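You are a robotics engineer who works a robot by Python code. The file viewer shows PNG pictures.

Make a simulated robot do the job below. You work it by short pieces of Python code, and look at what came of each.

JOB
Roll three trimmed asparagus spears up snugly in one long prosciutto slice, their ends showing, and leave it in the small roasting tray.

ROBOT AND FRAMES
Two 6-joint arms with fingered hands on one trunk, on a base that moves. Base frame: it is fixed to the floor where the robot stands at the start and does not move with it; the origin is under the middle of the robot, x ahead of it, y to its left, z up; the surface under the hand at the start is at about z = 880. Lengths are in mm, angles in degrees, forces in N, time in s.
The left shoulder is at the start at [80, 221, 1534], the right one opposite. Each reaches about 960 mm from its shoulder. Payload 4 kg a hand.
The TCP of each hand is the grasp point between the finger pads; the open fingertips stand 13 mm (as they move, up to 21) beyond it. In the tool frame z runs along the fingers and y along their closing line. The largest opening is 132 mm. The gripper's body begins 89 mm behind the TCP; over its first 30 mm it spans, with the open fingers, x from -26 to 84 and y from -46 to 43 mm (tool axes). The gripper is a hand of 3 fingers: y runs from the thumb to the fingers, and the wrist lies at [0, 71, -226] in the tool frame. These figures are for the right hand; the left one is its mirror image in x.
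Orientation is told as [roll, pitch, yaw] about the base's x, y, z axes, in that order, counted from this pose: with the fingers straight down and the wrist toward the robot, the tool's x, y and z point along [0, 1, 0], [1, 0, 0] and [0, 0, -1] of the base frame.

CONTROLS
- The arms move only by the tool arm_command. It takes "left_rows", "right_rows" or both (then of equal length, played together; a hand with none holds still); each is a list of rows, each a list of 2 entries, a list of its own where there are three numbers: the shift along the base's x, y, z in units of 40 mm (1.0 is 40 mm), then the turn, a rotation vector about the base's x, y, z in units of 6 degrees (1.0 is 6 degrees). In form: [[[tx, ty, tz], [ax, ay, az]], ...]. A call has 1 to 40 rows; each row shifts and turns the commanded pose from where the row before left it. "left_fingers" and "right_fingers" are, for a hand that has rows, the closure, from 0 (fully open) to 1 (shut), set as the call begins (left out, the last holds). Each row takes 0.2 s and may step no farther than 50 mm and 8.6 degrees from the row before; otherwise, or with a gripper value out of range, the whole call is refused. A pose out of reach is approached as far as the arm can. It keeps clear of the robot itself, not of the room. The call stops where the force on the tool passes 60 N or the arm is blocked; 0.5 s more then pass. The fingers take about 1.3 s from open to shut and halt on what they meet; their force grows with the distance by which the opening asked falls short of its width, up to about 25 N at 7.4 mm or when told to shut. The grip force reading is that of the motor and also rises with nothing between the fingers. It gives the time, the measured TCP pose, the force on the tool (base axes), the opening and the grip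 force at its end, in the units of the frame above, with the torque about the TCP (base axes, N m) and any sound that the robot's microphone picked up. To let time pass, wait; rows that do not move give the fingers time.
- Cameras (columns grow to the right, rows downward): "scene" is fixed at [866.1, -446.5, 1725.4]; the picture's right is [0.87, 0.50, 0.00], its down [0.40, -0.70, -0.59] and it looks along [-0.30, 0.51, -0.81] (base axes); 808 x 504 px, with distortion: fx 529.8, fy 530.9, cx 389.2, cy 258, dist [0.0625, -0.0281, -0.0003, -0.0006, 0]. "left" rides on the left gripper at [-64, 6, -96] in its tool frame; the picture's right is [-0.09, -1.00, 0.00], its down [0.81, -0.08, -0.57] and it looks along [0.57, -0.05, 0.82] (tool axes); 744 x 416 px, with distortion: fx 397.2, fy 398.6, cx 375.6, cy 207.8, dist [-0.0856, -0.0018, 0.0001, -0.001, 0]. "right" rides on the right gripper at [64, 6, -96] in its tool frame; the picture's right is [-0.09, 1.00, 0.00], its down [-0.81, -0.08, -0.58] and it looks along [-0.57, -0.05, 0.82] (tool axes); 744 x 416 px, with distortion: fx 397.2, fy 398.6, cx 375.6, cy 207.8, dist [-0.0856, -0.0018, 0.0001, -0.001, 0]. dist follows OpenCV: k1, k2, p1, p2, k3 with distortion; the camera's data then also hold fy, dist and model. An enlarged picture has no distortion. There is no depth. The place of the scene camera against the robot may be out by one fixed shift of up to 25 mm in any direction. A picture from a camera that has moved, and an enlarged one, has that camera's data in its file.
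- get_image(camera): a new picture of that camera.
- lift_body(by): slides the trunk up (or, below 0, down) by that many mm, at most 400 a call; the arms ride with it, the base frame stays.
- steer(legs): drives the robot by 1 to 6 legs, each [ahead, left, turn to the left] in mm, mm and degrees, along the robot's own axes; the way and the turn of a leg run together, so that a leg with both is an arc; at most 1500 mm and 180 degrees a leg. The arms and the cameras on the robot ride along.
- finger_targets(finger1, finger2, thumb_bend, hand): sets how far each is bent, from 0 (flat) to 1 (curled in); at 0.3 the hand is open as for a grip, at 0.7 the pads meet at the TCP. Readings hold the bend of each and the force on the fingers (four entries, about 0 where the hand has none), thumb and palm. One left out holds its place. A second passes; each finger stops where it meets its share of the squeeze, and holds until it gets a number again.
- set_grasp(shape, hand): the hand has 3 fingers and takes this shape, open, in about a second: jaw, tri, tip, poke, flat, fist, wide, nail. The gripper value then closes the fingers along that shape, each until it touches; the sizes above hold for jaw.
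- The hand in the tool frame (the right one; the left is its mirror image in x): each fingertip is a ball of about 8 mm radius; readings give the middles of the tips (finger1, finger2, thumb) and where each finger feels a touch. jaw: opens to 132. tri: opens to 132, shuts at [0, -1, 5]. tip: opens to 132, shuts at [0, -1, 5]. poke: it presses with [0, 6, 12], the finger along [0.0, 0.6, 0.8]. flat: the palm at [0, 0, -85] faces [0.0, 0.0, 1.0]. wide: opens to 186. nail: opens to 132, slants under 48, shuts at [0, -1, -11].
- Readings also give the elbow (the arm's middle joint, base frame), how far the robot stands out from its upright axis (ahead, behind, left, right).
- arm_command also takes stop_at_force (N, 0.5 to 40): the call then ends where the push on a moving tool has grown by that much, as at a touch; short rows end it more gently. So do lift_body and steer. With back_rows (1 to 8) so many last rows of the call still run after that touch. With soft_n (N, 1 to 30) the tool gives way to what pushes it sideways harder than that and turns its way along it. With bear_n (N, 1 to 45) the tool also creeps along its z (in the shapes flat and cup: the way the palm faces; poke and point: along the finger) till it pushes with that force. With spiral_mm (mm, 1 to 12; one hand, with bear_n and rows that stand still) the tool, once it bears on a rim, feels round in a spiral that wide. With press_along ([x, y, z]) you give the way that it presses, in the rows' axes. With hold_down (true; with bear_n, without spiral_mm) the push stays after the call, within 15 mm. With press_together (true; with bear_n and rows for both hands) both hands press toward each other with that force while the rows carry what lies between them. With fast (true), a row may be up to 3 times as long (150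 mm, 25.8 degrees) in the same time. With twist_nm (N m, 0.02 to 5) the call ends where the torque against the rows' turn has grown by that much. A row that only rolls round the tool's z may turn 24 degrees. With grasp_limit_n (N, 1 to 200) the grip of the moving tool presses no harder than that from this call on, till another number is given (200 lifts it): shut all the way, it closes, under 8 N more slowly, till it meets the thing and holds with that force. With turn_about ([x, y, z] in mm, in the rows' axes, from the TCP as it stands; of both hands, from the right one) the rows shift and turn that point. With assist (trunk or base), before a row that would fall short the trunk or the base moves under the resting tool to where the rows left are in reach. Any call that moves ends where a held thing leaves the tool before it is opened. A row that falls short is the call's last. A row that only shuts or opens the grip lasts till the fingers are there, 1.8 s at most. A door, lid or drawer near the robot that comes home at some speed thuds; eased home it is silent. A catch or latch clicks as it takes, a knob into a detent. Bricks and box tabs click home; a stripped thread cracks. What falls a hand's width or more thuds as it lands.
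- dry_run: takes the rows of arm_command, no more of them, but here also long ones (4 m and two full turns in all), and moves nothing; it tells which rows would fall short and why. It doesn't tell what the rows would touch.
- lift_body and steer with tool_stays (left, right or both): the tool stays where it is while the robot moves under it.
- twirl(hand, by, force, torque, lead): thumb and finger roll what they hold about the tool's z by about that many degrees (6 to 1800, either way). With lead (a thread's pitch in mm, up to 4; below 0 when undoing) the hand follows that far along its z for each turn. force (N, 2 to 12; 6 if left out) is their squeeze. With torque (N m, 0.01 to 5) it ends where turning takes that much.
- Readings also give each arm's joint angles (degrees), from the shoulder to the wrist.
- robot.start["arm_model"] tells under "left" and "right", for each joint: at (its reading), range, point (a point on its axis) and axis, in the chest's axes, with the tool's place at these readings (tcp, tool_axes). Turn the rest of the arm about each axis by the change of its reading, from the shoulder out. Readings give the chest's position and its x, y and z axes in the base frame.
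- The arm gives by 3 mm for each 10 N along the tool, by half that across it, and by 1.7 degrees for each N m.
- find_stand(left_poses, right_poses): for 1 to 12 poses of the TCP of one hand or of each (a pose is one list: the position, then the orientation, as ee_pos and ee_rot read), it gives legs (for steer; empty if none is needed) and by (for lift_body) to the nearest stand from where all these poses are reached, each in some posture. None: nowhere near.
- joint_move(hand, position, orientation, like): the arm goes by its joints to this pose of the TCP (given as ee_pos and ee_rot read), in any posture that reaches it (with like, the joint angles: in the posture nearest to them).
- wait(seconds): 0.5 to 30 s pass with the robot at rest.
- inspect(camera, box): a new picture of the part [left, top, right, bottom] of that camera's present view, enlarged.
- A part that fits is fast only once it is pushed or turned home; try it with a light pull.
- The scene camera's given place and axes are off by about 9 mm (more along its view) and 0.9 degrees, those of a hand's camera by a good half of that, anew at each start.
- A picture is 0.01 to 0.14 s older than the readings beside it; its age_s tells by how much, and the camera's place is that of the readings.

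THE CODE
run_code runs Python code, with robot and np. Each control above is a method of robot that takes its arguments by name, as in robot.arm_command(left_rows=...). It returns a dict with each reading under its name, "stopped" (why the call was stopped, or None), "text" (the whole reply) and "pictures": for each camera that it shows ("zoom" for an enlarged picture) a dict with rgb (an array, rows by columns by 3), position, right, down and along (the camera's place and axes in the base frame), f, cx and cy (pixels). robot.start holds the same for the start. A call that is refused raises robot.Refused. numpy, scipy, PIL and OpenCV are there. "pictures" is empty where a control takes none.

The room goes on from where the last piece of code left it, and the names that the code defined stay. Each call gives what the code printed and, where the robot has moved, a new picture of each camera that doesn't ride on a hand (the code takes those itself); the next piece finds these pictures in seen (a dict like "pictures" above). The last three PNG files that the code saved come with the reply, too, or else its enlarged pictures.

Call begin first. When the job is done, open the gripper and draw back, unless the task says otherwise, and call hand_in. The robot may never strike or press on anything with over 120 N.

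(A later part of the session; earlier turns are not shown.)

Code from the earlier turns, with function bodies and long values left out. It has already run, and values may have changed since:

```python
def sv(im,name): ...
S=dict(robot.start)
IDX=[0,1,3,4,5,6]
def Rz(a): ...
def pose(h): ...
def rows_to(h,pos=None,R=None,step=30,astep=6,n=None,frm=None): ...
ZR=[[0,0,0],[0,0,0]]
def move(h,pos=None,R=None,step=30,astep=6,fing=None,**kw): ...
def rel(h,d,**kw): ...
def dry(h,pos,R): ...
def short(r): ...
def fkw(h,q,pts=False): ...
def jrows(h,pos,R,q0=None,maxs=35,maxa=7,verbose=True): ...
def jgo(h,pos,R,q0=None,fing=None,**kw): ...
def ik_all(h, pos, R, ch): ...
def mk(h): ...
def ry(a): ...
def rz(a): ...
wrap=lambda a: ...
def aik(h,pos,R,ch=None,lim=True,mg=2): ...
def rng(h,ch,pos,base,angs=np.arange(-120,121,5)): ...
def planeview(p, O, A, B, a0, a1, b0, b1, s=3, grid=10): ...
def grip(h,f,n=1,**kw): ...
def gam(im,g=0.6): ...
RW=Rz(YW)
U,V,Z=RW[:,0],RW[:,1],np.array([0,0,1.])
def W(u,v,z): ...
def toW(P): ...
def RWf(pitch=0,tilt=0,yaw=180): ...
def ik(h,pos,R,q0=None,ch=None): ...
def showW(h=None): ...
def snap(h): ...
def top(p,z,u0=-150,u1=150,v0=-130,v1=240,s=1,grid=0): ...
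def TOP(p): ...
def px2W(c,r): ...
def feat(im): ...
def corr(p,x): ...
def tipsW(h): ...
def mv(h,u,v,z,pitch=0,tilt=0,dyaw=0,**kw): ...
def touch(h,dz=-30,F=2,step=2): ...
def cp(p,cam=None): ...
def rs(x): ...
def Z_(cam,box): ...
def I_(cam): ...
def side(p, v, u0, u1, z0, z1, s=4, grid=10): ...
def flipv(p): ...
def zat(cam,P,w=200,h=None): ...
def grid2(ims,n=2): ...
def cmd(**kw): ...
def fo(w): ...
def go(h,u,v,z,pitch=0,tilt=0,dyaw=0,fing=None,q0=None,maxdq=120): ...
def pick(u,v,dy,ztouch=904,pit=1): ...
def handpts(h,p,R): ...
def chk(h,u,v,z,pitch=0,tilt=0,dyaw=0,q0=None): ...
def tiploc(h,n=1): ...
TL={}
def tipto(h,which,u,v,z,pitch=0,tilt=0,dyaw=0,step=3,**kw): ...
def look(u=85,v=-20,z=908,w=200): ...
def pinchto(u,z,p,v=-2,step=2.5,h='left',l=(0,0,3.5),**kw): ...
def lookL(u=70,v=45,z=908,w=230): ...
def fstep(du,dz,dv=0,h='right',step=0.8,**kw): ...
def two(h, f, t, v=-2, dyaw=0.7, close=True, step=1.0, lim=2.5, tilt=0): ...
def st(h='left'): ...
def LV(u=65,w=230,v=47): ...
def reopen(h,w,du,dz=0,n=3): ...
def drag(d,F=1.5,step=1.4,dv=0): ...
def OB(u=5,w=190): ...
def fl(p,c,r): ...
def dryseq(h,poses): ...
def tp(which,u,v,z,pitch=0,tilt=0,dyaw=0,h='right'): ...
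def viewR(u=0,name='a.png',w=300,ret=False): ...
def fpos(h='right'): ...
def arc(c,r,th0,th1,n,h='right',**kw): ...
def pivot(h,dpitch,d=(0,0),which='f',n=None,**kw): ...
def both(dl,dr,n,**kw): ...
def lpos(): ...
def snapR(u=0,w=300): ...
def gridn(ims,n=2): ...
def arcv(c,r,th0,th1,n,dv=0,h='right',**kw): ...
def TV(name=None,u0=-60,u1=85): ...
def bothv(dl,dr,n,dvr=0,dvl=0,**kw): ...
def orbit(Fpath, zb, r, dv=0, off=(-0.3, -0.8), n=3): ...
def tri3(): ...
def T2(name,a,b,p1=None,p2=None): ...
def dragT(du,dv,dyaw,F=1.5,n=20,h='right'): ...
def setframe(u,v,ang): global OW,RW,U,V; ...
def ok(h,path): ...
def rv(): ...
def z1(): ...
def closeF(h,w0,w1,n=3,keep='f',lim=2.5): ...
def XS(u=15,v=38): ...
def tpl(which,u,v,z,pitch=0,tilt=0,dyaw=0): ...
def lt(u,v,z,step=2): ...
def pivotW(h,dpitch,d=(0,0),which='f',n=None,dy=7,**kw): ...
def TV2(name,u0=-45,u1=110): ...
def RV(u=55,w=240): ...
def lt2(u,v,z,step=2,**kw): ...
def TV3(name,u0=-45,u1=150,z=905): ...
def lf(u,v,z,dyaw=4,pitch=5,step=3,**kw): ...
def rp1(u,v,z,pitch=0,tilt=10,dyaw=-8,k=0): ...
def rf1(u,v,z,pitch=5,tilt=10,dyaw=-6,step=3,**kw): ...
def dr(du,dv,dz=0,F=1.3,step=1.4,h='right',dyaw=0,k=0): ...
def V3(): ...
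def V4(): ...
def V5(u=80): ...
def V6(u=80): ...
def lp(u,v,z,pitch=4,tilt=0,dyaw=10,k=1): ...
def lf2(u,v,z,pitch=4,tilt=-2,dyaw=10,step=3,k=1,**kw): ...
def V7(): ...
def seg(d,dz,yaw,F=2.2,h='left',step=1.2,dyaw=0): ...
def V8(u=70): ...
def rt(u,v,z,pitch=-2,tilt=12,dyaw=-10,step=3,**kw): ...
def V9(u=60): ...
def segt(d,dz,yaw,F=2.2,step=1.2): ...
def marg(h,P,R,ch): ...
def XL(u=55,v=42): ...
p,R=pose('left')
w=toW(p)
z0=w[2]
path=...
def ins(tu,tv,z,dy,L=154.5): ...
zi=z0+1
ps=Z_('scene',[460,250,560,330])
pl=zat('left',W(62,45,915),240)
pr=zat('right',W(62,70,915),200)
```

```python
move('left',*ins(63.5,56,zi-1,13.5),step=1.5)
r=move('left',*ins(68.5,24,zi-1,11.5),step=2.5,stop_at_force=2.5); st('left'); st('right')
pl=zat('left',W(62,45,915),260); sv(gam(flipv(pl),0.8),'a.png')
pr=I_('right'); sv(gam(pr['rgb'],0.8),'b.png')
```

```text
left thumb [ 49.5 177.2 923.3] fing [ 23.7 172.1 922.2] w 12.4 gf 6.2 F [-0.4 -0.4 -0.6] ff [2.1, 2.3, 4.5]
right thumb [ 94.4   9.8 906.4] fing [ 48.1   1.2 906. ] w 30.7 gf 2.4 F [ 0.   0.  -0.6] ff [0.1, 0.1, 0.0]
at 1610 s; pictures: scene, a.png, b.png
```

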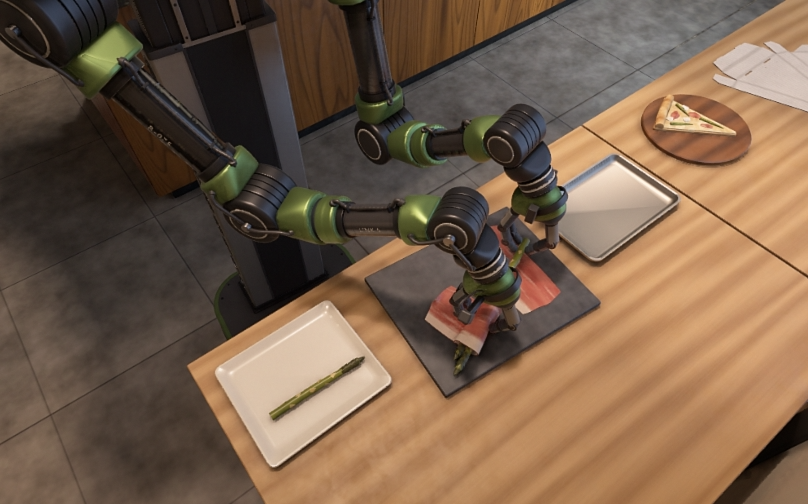

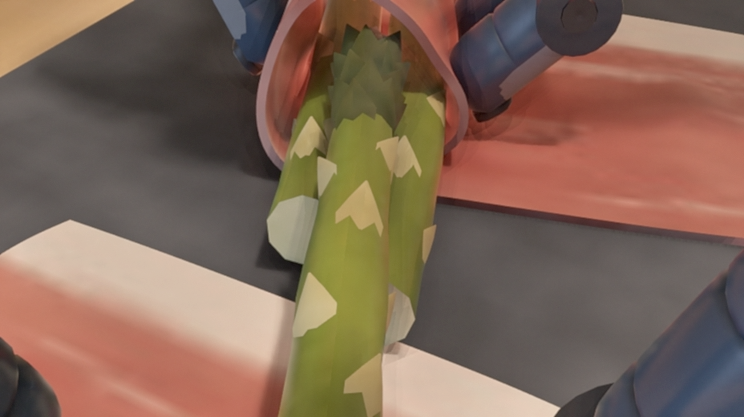

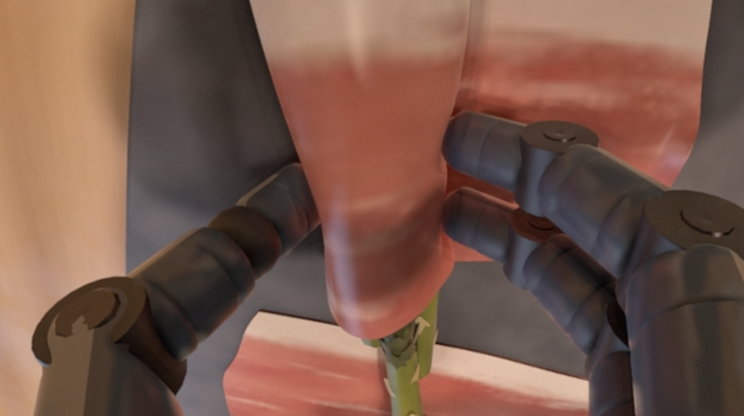

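```python
for tv in(-50,-60,-70,-80):
    print(tv,ok('left',[ins(68+(24-tv)*0.183,tv,zi-3.5,10.2)]))
r=move('left',*ins(74.5,-12,zi-3.2,10.3),step=2.5,stop_at_force=2.5); st('left')
r=move('left',*ins(82,-52,zi-3.5,10.2),step=2.5,stop_at_force=2.5); st('left'); st('right')
pl=zat('left',W(62,45,915),330); sv(gam(flipv(pl),0.8),'a.png')
pr=I_('right'); sv(gam(pr['rgb'],0.8),'b.png'); TV3('c.png')
```

```text
-50 (2, 'every row is in reach')
-60 (2, 'every row is in reach')
-70 (3, 'every row is in reach')
-80 (3, 'every row is in reach')
left thumb [ 56.8 142.8 921. ] fing [ 30.8 138.  919.8] w 12.4 gf 5.8 F [ 0.6 -0.4 -1. ] ff [2.2, 2.3, 4.4]
left thumb [ 67.3 101.2 918.9] fing [ 41.3  96.7 917.7] w 12.4 gf 6.1 F [ 0.5 -0.1 -0.9] ff [1.8, 2.8, 4.5]
right thumb [ 94.5   9.7 906.3] fing [ 48.3   1.1 905.9] w 30.7 gf 3.3 F [-0.2 -0.6 -0.4] ff [0.0, 0.0, 0.0]
at 1618 s; pictures: scene, a.png, b.png, c.png
```

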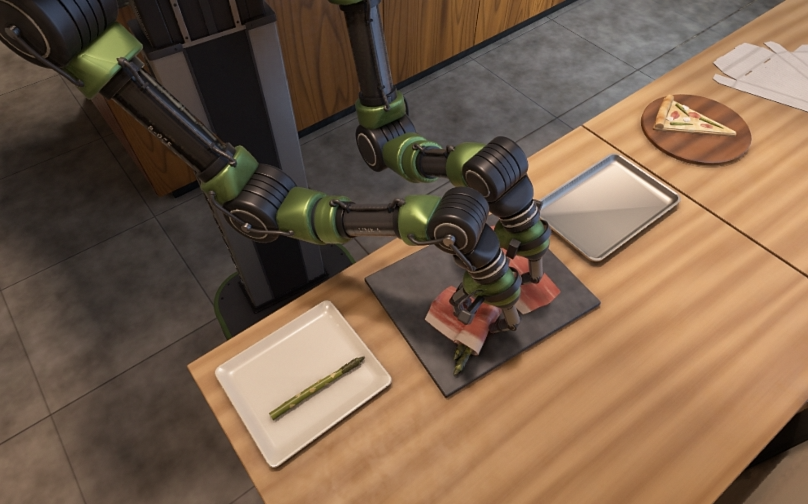

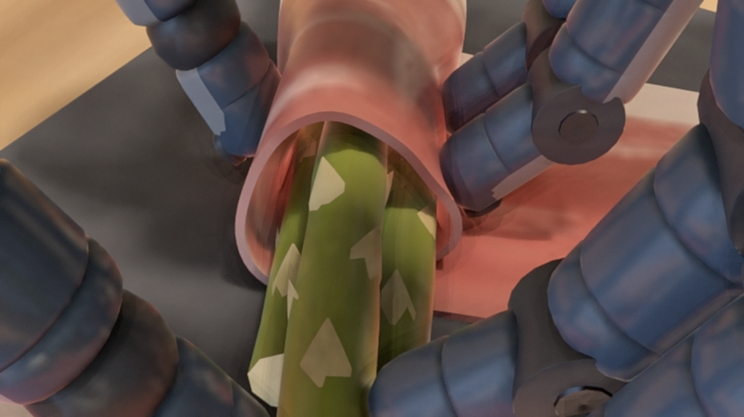

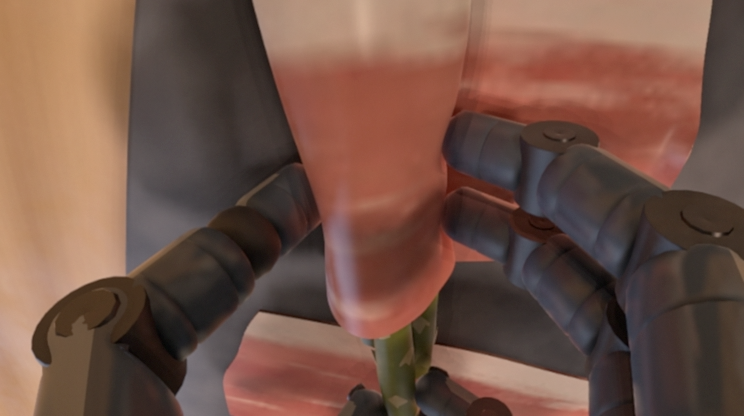

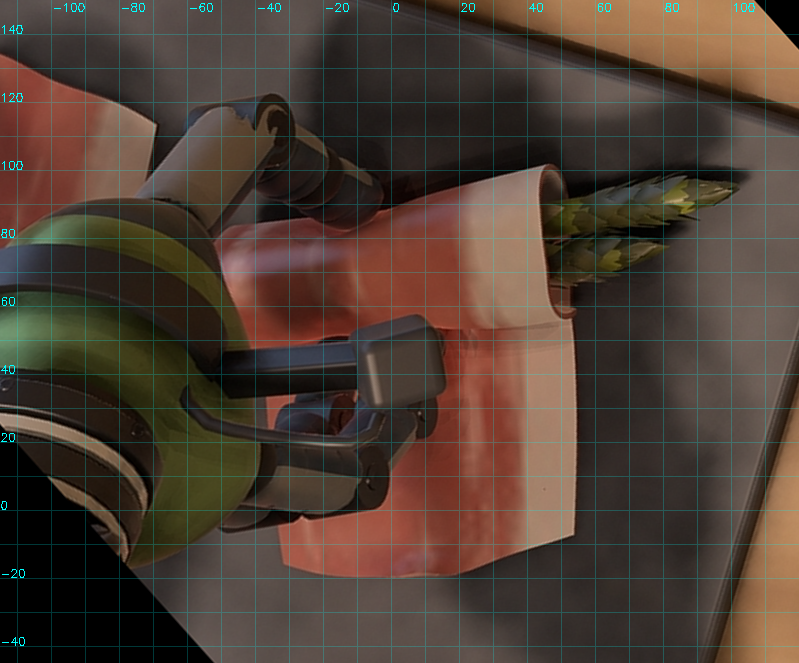

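```python
r=move('left',*ins(86,-76,zi-4,10.2),step=2,stop_at_force=2.5); st('left'); st('right')
pl=I_('left'); sv(gam(pl['rgb'],0.8),'a.png')
ps=Z_('scene',[430,322,500,384]); sv(gam(ps['rgb'],0.6),'b.png'); TV3('c.png')
```

```text
left thumb [ 72.4  78.7 918.5] fing [ 46.4  74.  917. ] w 12.4 gf 6.3 F [-0.4 -0.6  0.3] ff [1.9, 2.4, 4.7]
right thumb [ 94.4   9.7 906.4] fing [ 48.2   1.1 906. ] w 30.7 gf 3.0 F [-1.3 -0.2  0.2] ff [0.1, 0.1, 0.0]
at 1621 s; pictures: scene, a.png, b.png, c.png
```

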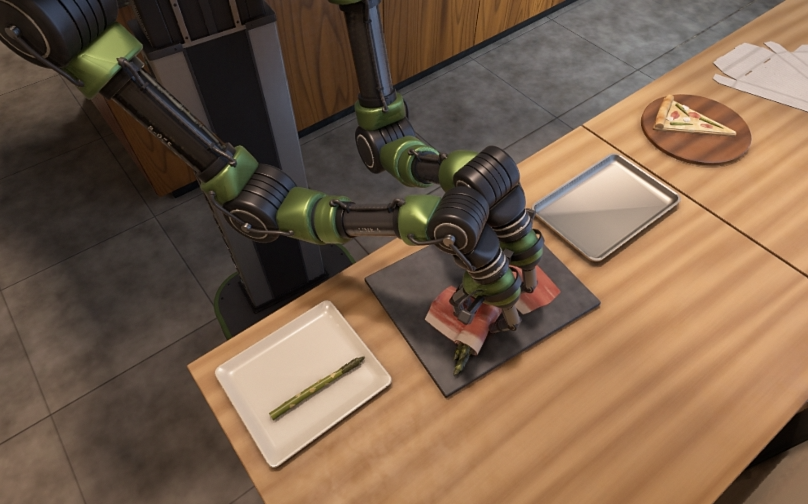

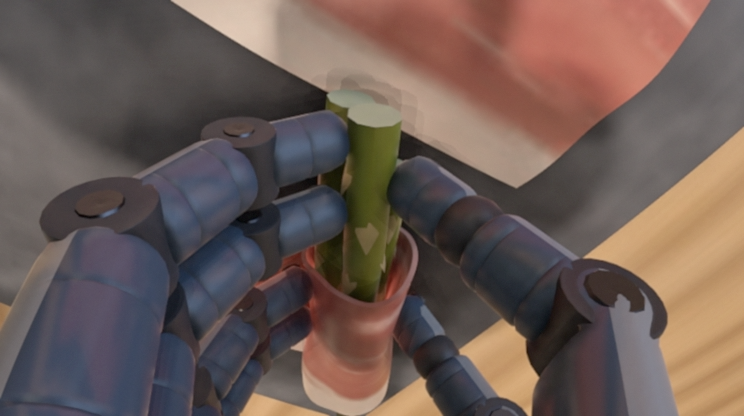

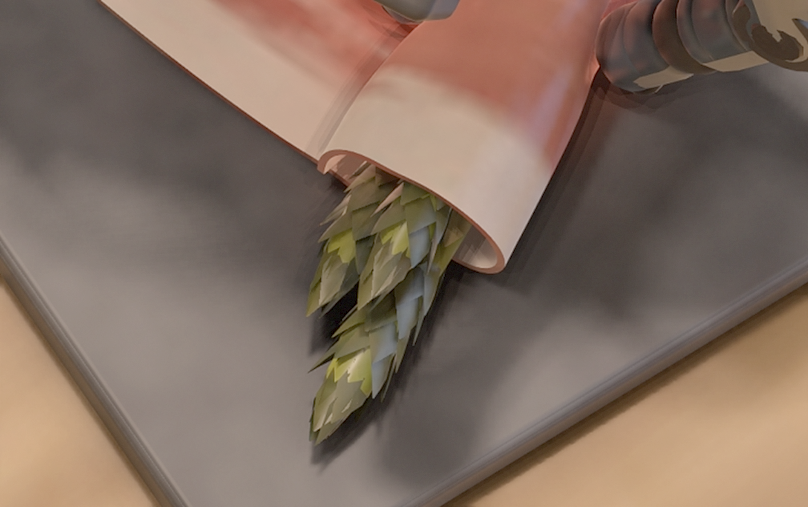

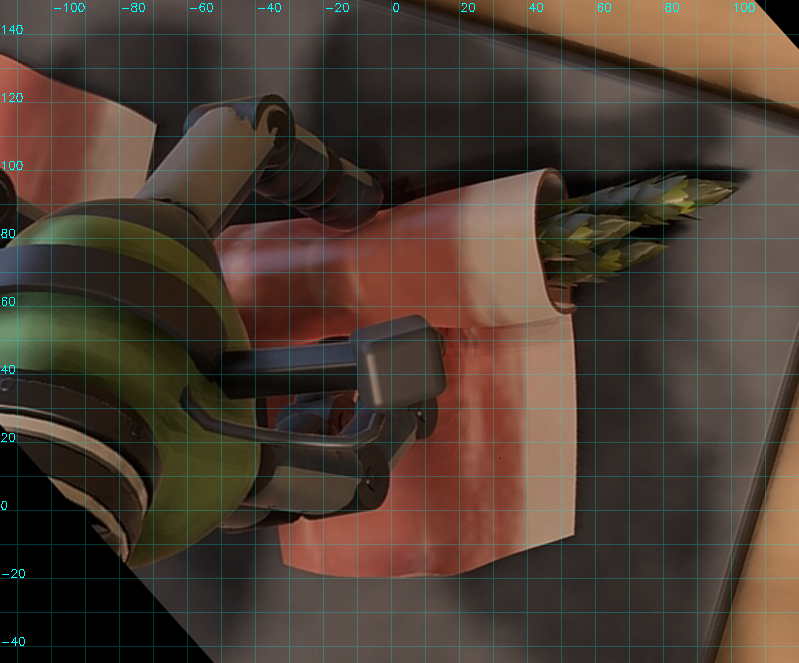

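```python
fstep(0,-1.5,h='left'); st('left')
r=cmd(left_rows=[ZR]*4,left_fingers=fo(32)); st('left')
p,R=pose('left'); w=toW(p)
mv('left',w[0]-4,w[1]+25,w[2]+14,0,-3,10,step=4)
mv('left',45,150,945,0,-25,12,step=10,fing=0)
mv('left',40,160,930,0,-42,12,step=10)
def XL(u=55,v=44):
    p=zat('left',W(u,42,907),220); return side(p,v,u-42,u+42,885,938,s=9,grid=5)
sv(XL(65),'a.png'); ps=Z_('scene',[430,322,500,384]); sv(gam(ps['rgb'],0.6),'b.png')
```

```text
fing [ 46.2  73.7 915.7] F [-0.3  0.4  0.1] ff [2.1, 2.6]
left thumb [ 72.1  78.4 917.2] fing [ 46.2  73.7 915.7] w 12.4 gf 6.4 F [-0.3  0.4  0.1] ff [2.1, 2.6, 4.6]
left thumb [ 81.9  80.5 915.1] fing [ 34.1  71.8 914.2] w 32.5 gf 0.0 F [-0.4  0.1 -0.5] ff [0.0, 0.0, 0.0]
at 1630 s; pictures: scene, a.png, b.png
```

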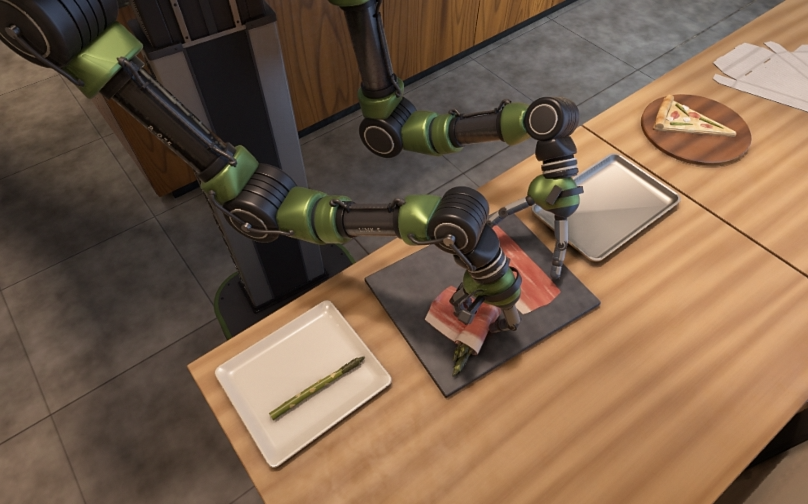

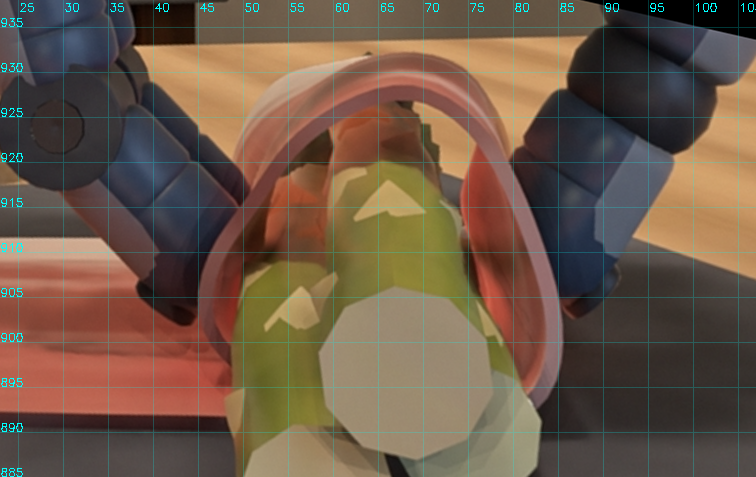

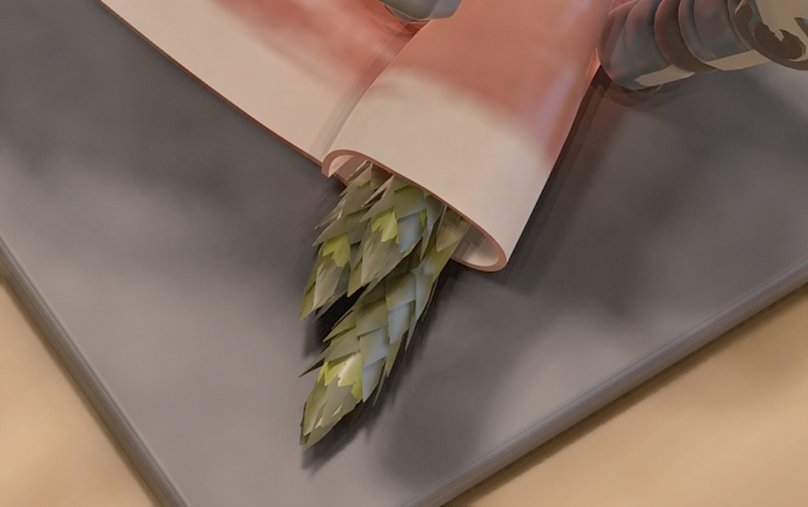

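```python
p,R=pose('right');y=R[:,1];n=4
r=cmd(right_rows=[[list(-y*2.2/n/40),[0,0,0]]]*n,right_fingers=fo(35)); st('right')
a=XL(68)
def pb(d,yaw=10,dz=0):
    aa=np.radians(yaw); fstep(d*np.cos(aa),dz,dv=d*np.sin(aa),h='right',step=0.8,stop_at_force=3)
pb(6); st('right'); b=XL(68)
sv(np.vstack([a,b]),'a.png'); TV3('b.png')
```

```text
right thumb [ 96.8  11.2 905.4] fing [ 46.1   2.5 904.9] w 35.4 gf 0.0 F [-0.4  0.7 -0.1] ff [0.0, 0.0, 0.0]
fing [ 53.1   3.2 905.6] F [-0.5  0.1  0.1] ff [0.0, 0.1]
right thumb [104.8  12.2 905.7] fing [ 53.1   3.2 905.6] w 35.5 gf 0.1 F [-0.5  0.1  0.1] ff [0.0, 0.1, 0.0]
at 1636 s; pictures: scene, a.png, b.png
```

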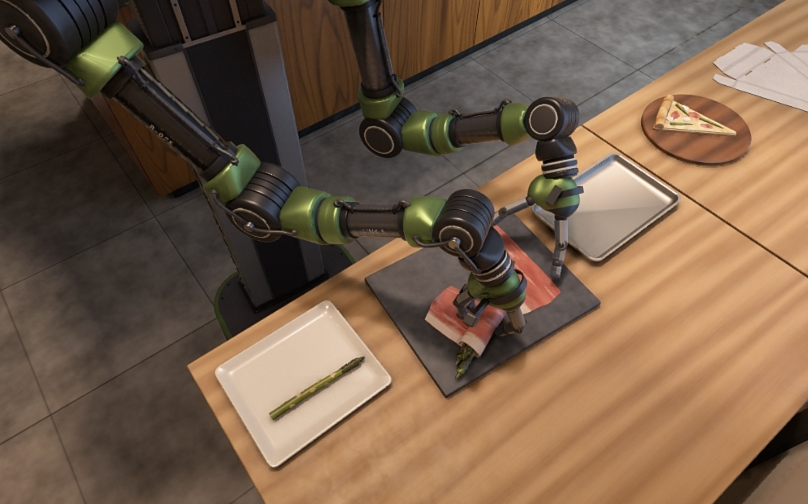

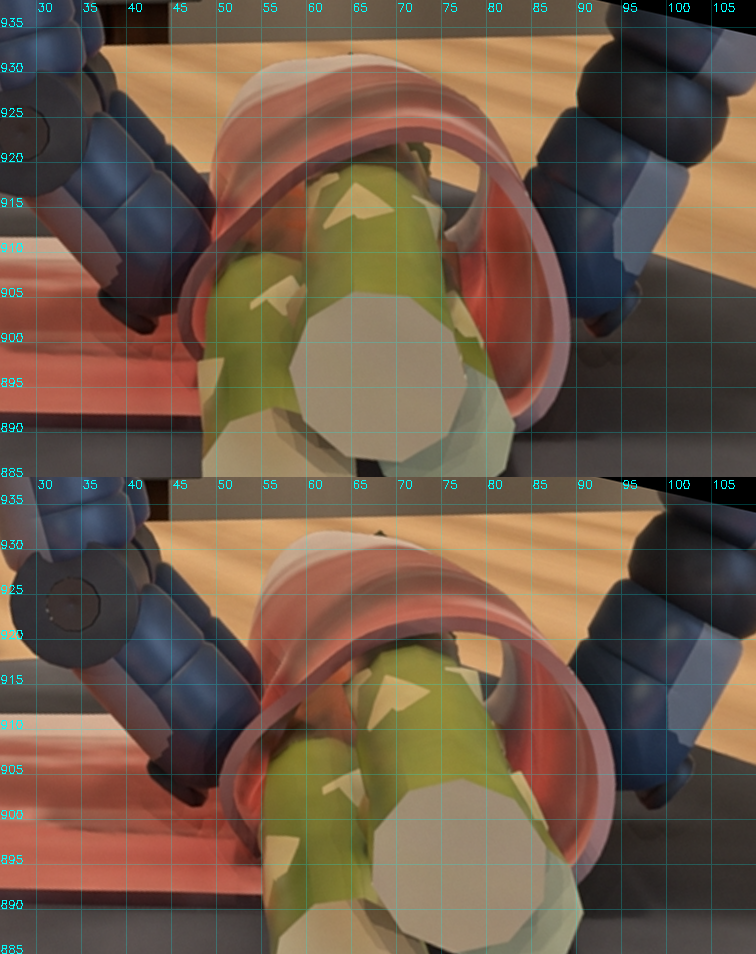

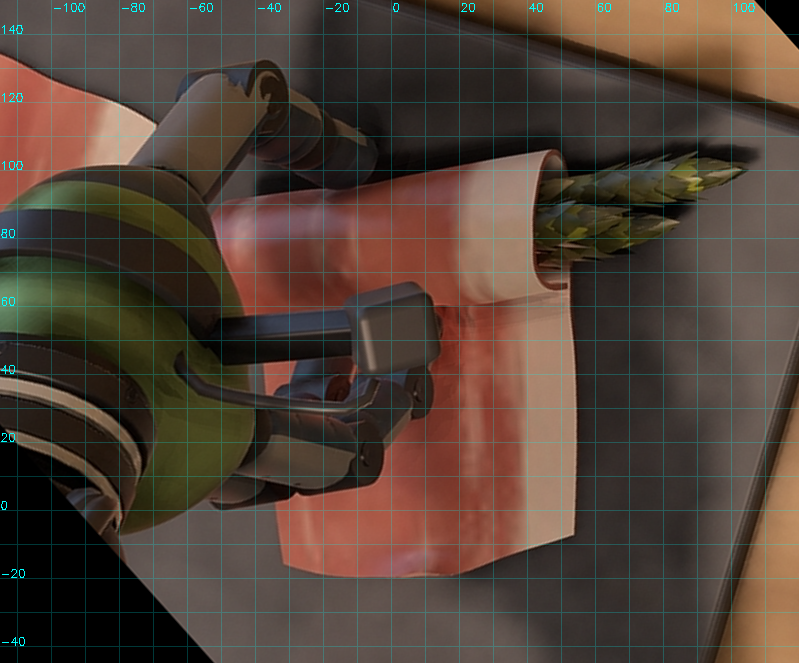

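```python
pb(7); st('right'); b=XL(75)
sv(b,'a.png'); TV3('b.png'); ps=Z_('scene',[430,322,500,384]); sv(gam(ps['rgb'],0.6),'c.png')
```

```text
fing [ 58.3   4.7 905.4] F [-0.7 -0.1  1. ] ff [0.1, 0.0]
right thumb [110.3  13.4 905.9] fing [ 58.3   4.7 905.4] w 34.3 gf 0.1 F [-0.7 -0.1  1. ] ff [0.1, 0.0, 0.0]
at 1639 s; pictures: scene, a.png, b.png, c.png
```

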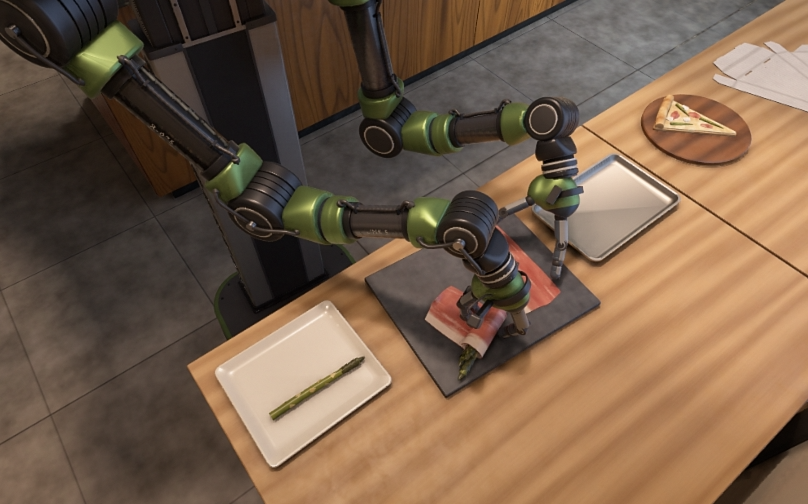

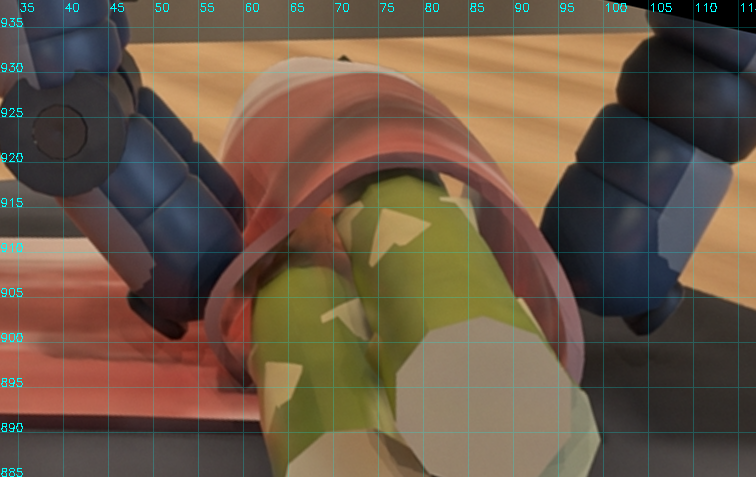

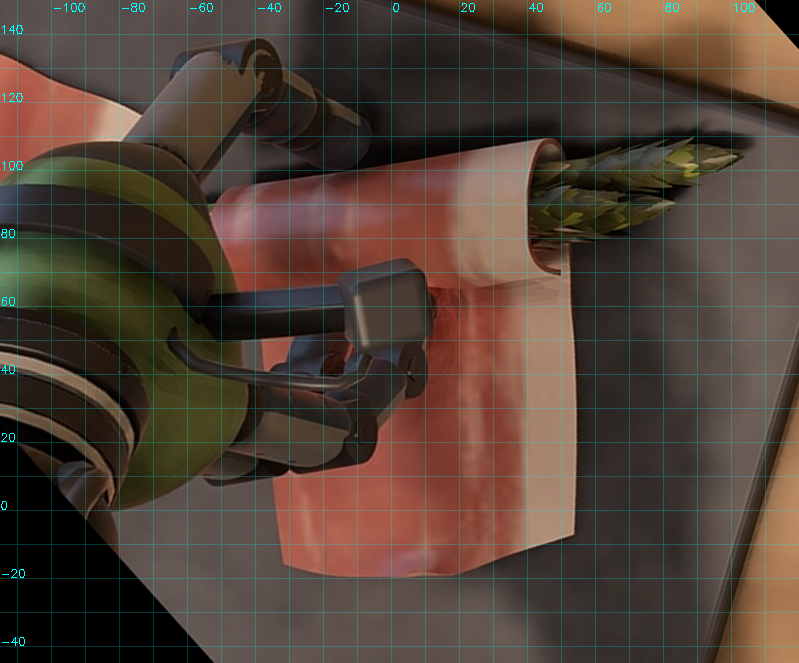

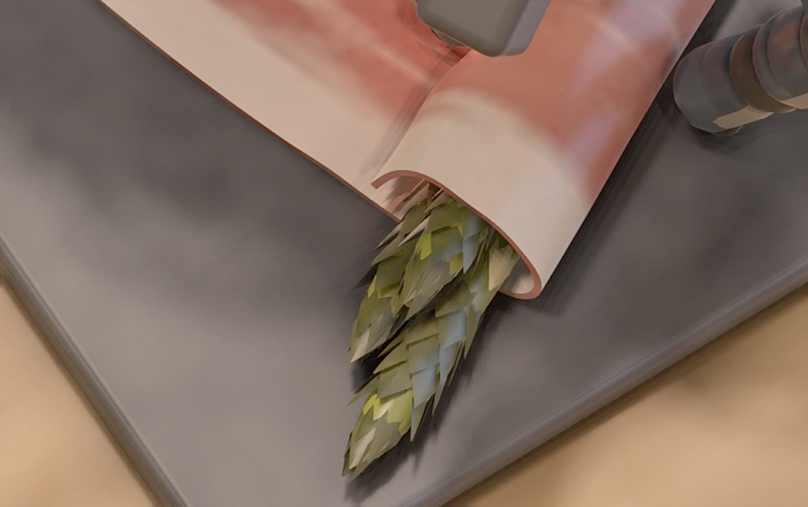

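```python
p,R=pose('right');y=R[:,1];n=4
r=cmd(right_rows=[[list(y*2.0/n/40),[0,0,0]]]*n+[ZR]*4,right_fingers=fo(28),grasp_limit_n=3); st('right'); print(S['right_fingertips'])
sv(XL(75),'a.png')
mv('left',62,130,950,0,-20,9,step=12,fing=fo(32)); mv('left',72,82,945,0,-3,8,step=8); mv('left',73,80,932,0,-3,8,step=4,stop_at_force=3)
print(tipsW('left'))
p=zat('left',W(73,70,914),300); sv(gam(top(p,914.5,40,110,30,115,s=8,grid=10),0.8),'b.png'); TV3('c.png')
```

```text
right thumb [106.   13.5 905.9] fing [ 61.2   5.7 906. ] w 29.9 gf 3.0 F [-0.1  0.3  2.8] ff [0.1, 0.1, 0.0]
[[11.5, 22.5, 4.6], [-12.6, 23.1, 5.1], [-0.5, -22.7, 4.6]]
[[ 47.3  88.3 926.1]
 [ 50.4  65.8 927.5]
 [ 97.4  84.3 927.3]]
at 1645 s; pictures: scene, a.png, b.png, c.png
```

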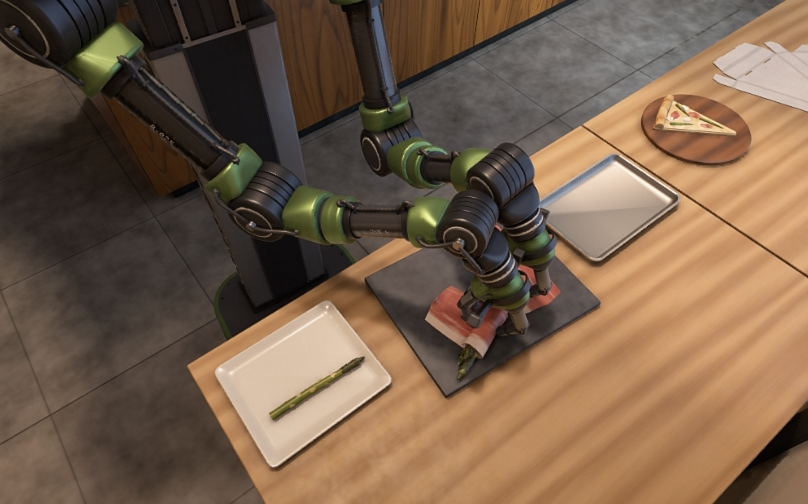

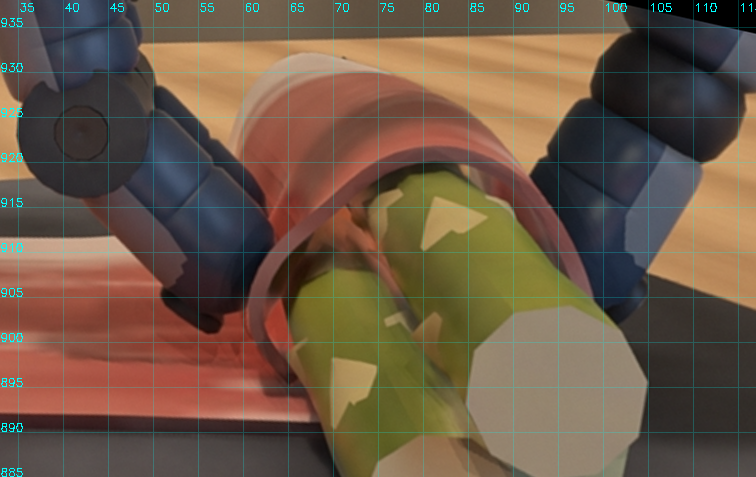

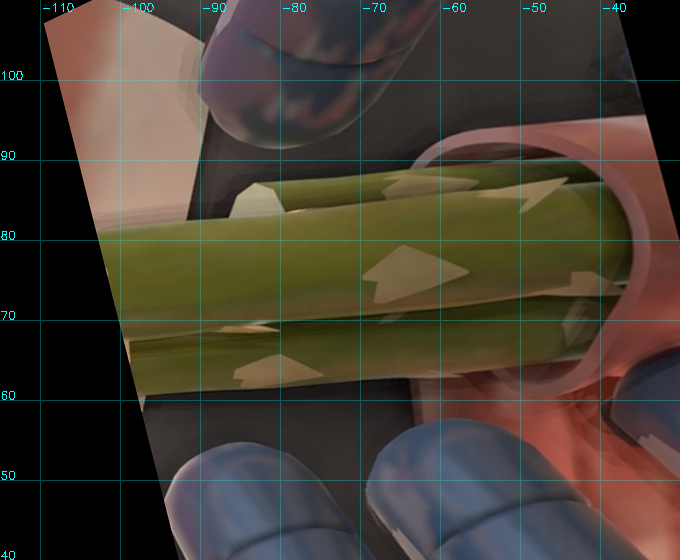

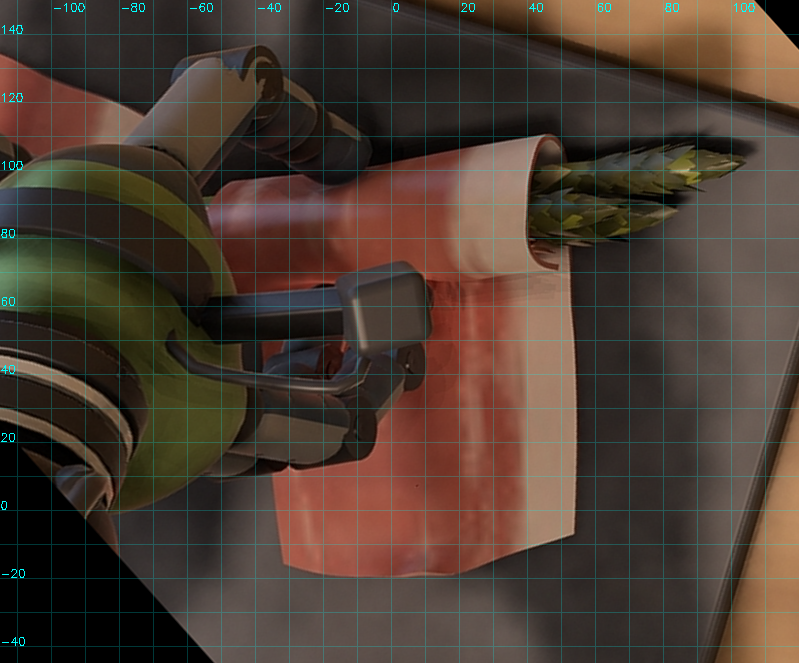

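```python
mv('left',76.3,79,921.3,0,-3,5.7,step=2,stop_at_force=2.5); print(tipsW('left'))
r=cmd(left_rows=[ZR]*3,left_fingers=fo(20),grasp_limit_n=6)
r=cmd(left_rows=[ZR]*8,left_fingers=fo(6),grasp_limit_n=6); st('left'); st('right')
pl=I_('left'); sv(gam(pl['rgb'],0.8),'a.png'); TV3('b.png'); pr=zat('right',W(80,-35,905),330); sv(gam(flipv(pr),0.8),'c.png')
```

```text
[[ 52.3  86.  915. ]
 [ 54.5  63.5 916.2]
 [102.3  80.  916.5]]
left thumb [ 90.7  78.6 916.9] fing [ 63.6  76.4 915.7] w 11.5 gf 6.0 F [-0.1  0.5  0.2] ff [2.2, 2.7, 5.3]
right thumb [105.8  13.5 905.9] fing [ 61.    5.8 906. ] w 29.9 gf 2.7 F [-0.4 -0.5  2.4] ff [0.0, 0.0, 0.0]
at 1650 s; pictures: scene, a.png, b.png, c.png
```

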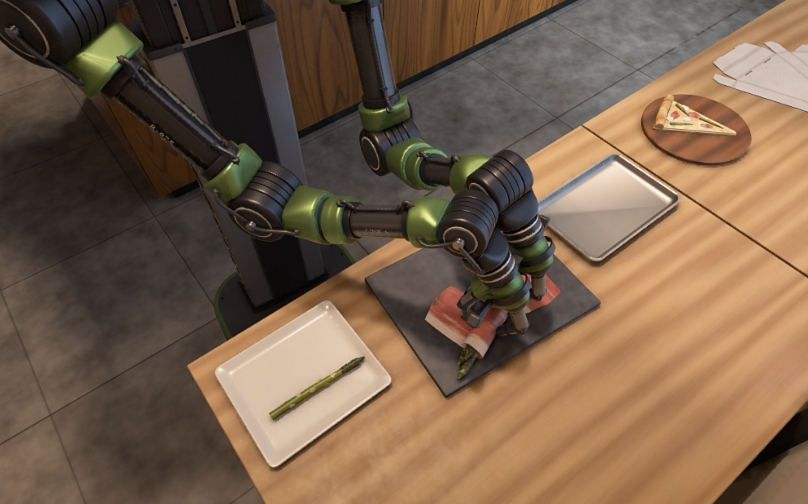

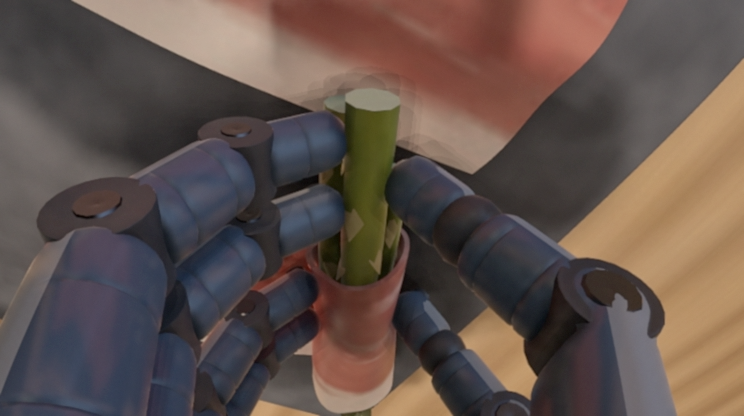

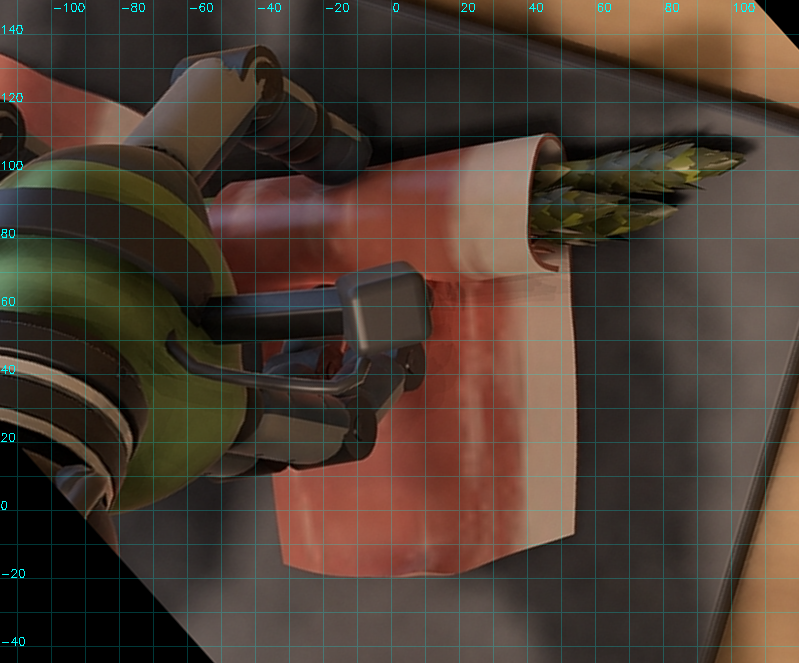

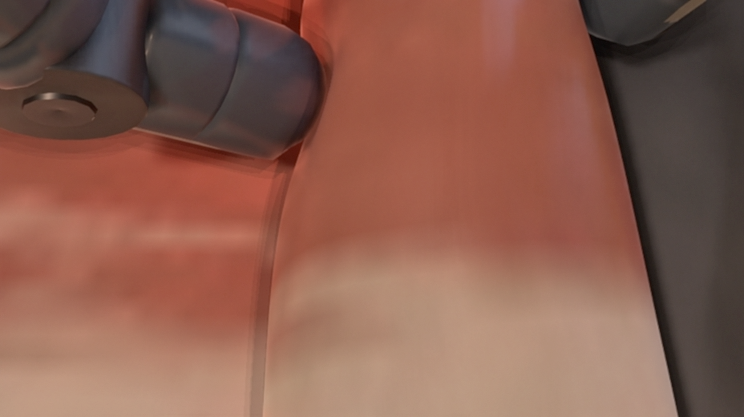

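```python
r=cmd(right_rows=[[[0,0,0.2/40],[0,0,0]]]*4,right_fingers=fo(38)); 
r=cmd(right_rows=[[[0,0,0.3/40],[0,0,0]]]*3,right_fingers=fo(58)); st('right')
p,R=pose('right'); w=toW(p)
mv('right',w[0],w[1]-8,w[2]+35,0,2,8,step=6)
mv('right',75,-85,970,-4,18,-2,step=15,fing=0)
mv('right',70,-140,938,-6,38,-8,step=12)
def V10(u=85):
    TV3('b.png'); p=zat('right',W(u,-48,906),230); sv(gam(flipv(p),0.8),'c.png'); pl=zat('left',W(u-8,45,908),300); sv(gam(flipv(pl),0.8),'a.png')
V10()
```

```text
right thumb [119.7  14.8 906.7] fing [ 45.7   1.8 906.2] w 58.2 gf 0.0 F [0.  0.3 0.5] ff [0.0, 0.0, 0.0]
at 1659 s; pictures: scene, b.png, c.png, a.png
```

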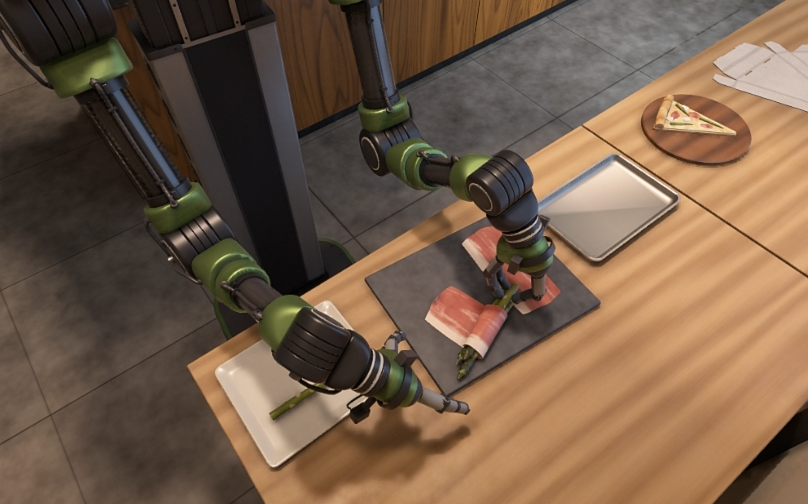

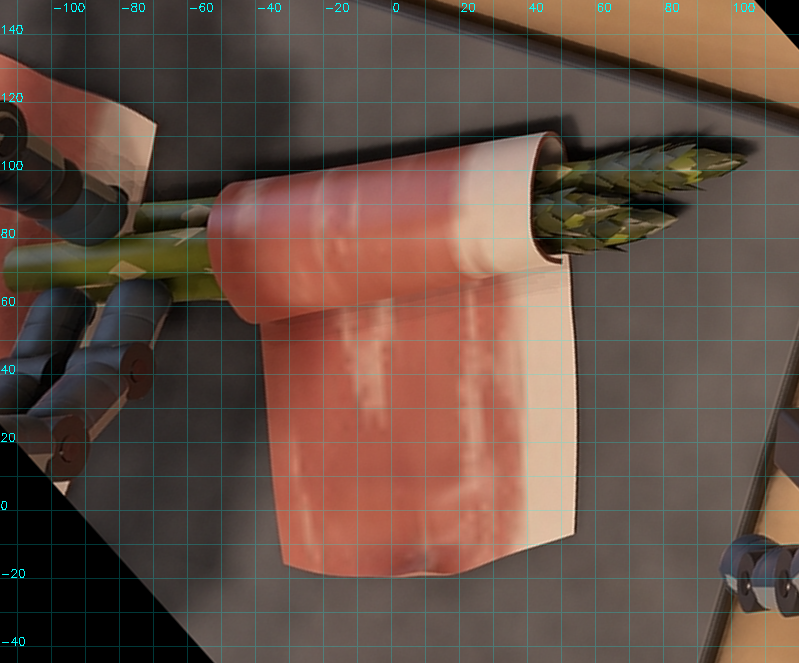

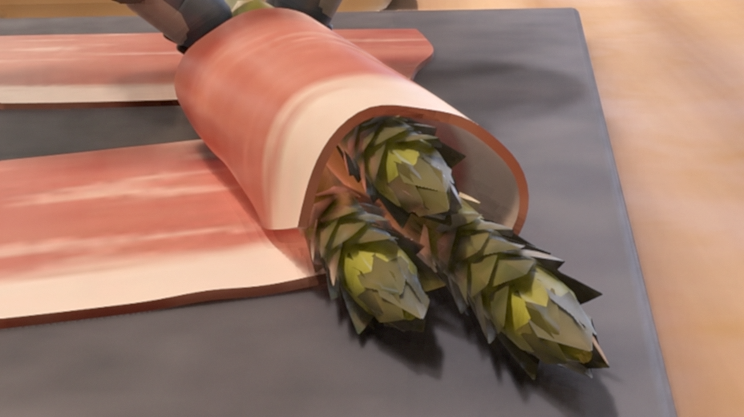

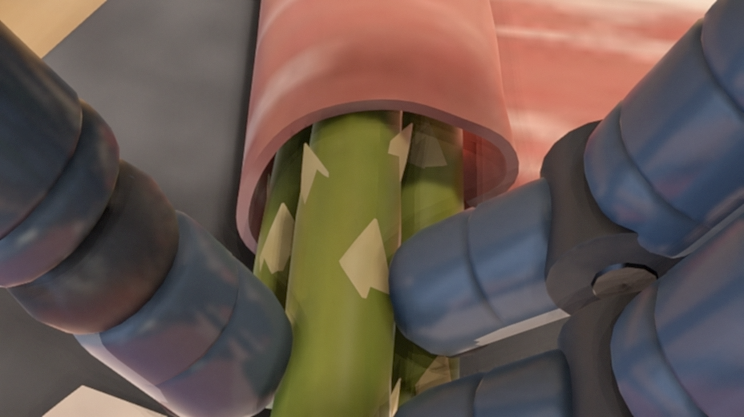

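```python
TL['right']=tiploc('right')
def rf(u,v,z,dyaw=7,pitch=6,step=3,**kw): return move('right',*tp('f',u,v,z,pitch,0,dyaw),step=step,astep=5,**kw)
path=[(W(110,-90,985),RWf(0,18,180)),tp('f',82,0,965,6,0,7),tp('f',82,2,931,6,0,7),tp('f',30,-4,910,0,0,7)]
print(ok('right',path)); print([q[IDX].round(0) for q in aik('right',*path[2],mg=0)])
move('right',*path[0],step=15); rf(82,0,965,step=15); rf(82,2,940,step=6); rf(82,2,931.5,step=2,stop_at_force=2.5)
r=cmd(right_rows=[ZR]*8,bear_n=1.6,press_along=[0,0,-1]); print(tipsW('right')[:2],np.array(S['right_ft_force'])@RW); st('left')
def V11(u=80):
    TV3('b.png'); pl=zat('left',W(u-8,35,910),330); sv(gam(flipv(pl),0.8),'a.png'); ps=Z_('scene',[425,315,505,385]); sv(gam(ps['rgb'],0.6),'c.png')
V11()
```

```text
(9, 'every row is in reach')
[array([ -36.,   56.,   39.,   -8.,  -61., -165.])]
[[ 83.3  -8.9 930.6]
 [ 79.8  15.2 931.4]] [ 0.9 -0.9  2.3]
left thumb [ 89.7  79.6 917.8] fing [ 63.2  77.4 916.2] w 10.3 gf 6.0 F [-0.9  0.8  1.2] ff [2.4, 3.6, 4.6]
at 1668 s; pictures: scene, b.png, a.png, c.png
```

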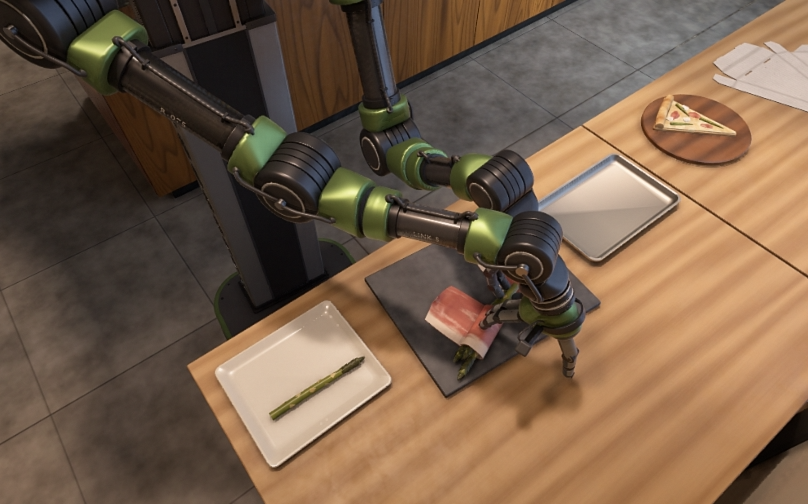

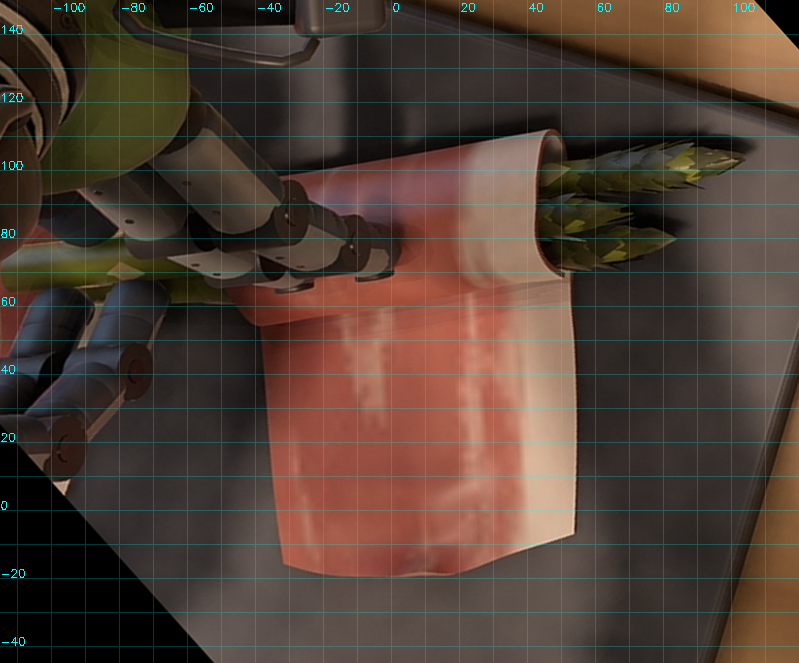

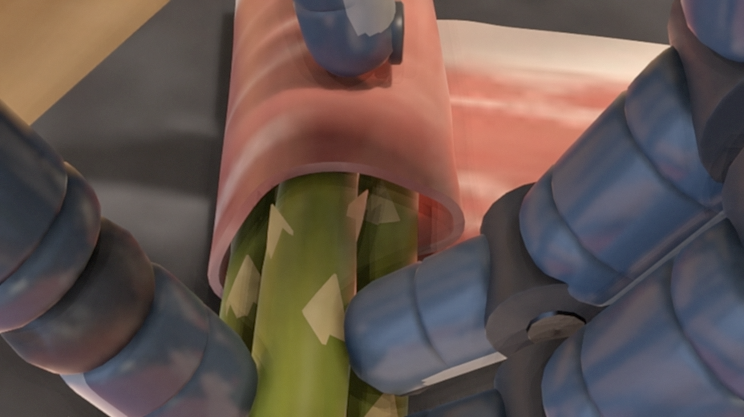

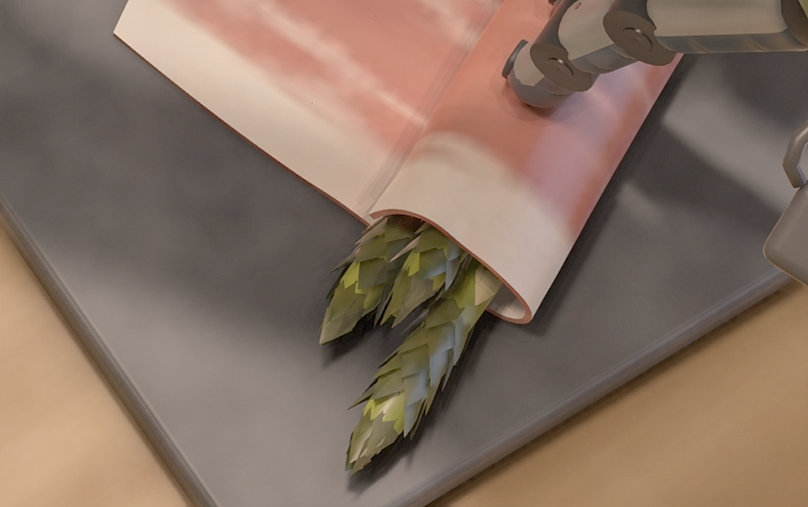

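```python
fstep(0,6,h='right',step=2)
print(ok('right',[tp('f',80,20,937,6,2,6)]))
move('right',*tp('f',79.5,19,937,6,2,6),step=4,stop_at_force=3)
p,R=pose('left')
r=cmd(left_rows=[[[0,0,0],list(-U*0.5/6)]]*3); showW('left'); st('left')
V11()
```

```text
fing [ 82.2   1.9 934.1] F [1.3 0.6 0.2] ff [0.0, 0.0]
(1, 'every row is in reach')
left W [ 76.1  78.4 921.7] pitch,tilt,dyaw [-0.2 -4.3  5.5] F [ 0.5 -0.2  0.1] w 10.5 gf 6.0 ff [2.3, 2.5, 0.0, 0.1, 4.6, 0.0] J [   0.8   11.9  112.6  -10.   -85.4 -160.5]
left thumb [ 89.4  78.9 918.1] fing [ 62.9  76.7 916.5] w 10.5 gf 6.0 F [ 0.5 -0.2  0.1] ff [2.3, 2.5, 4.6]
at 1671 s; pictures: scene, b.png, a.png, c.png
```

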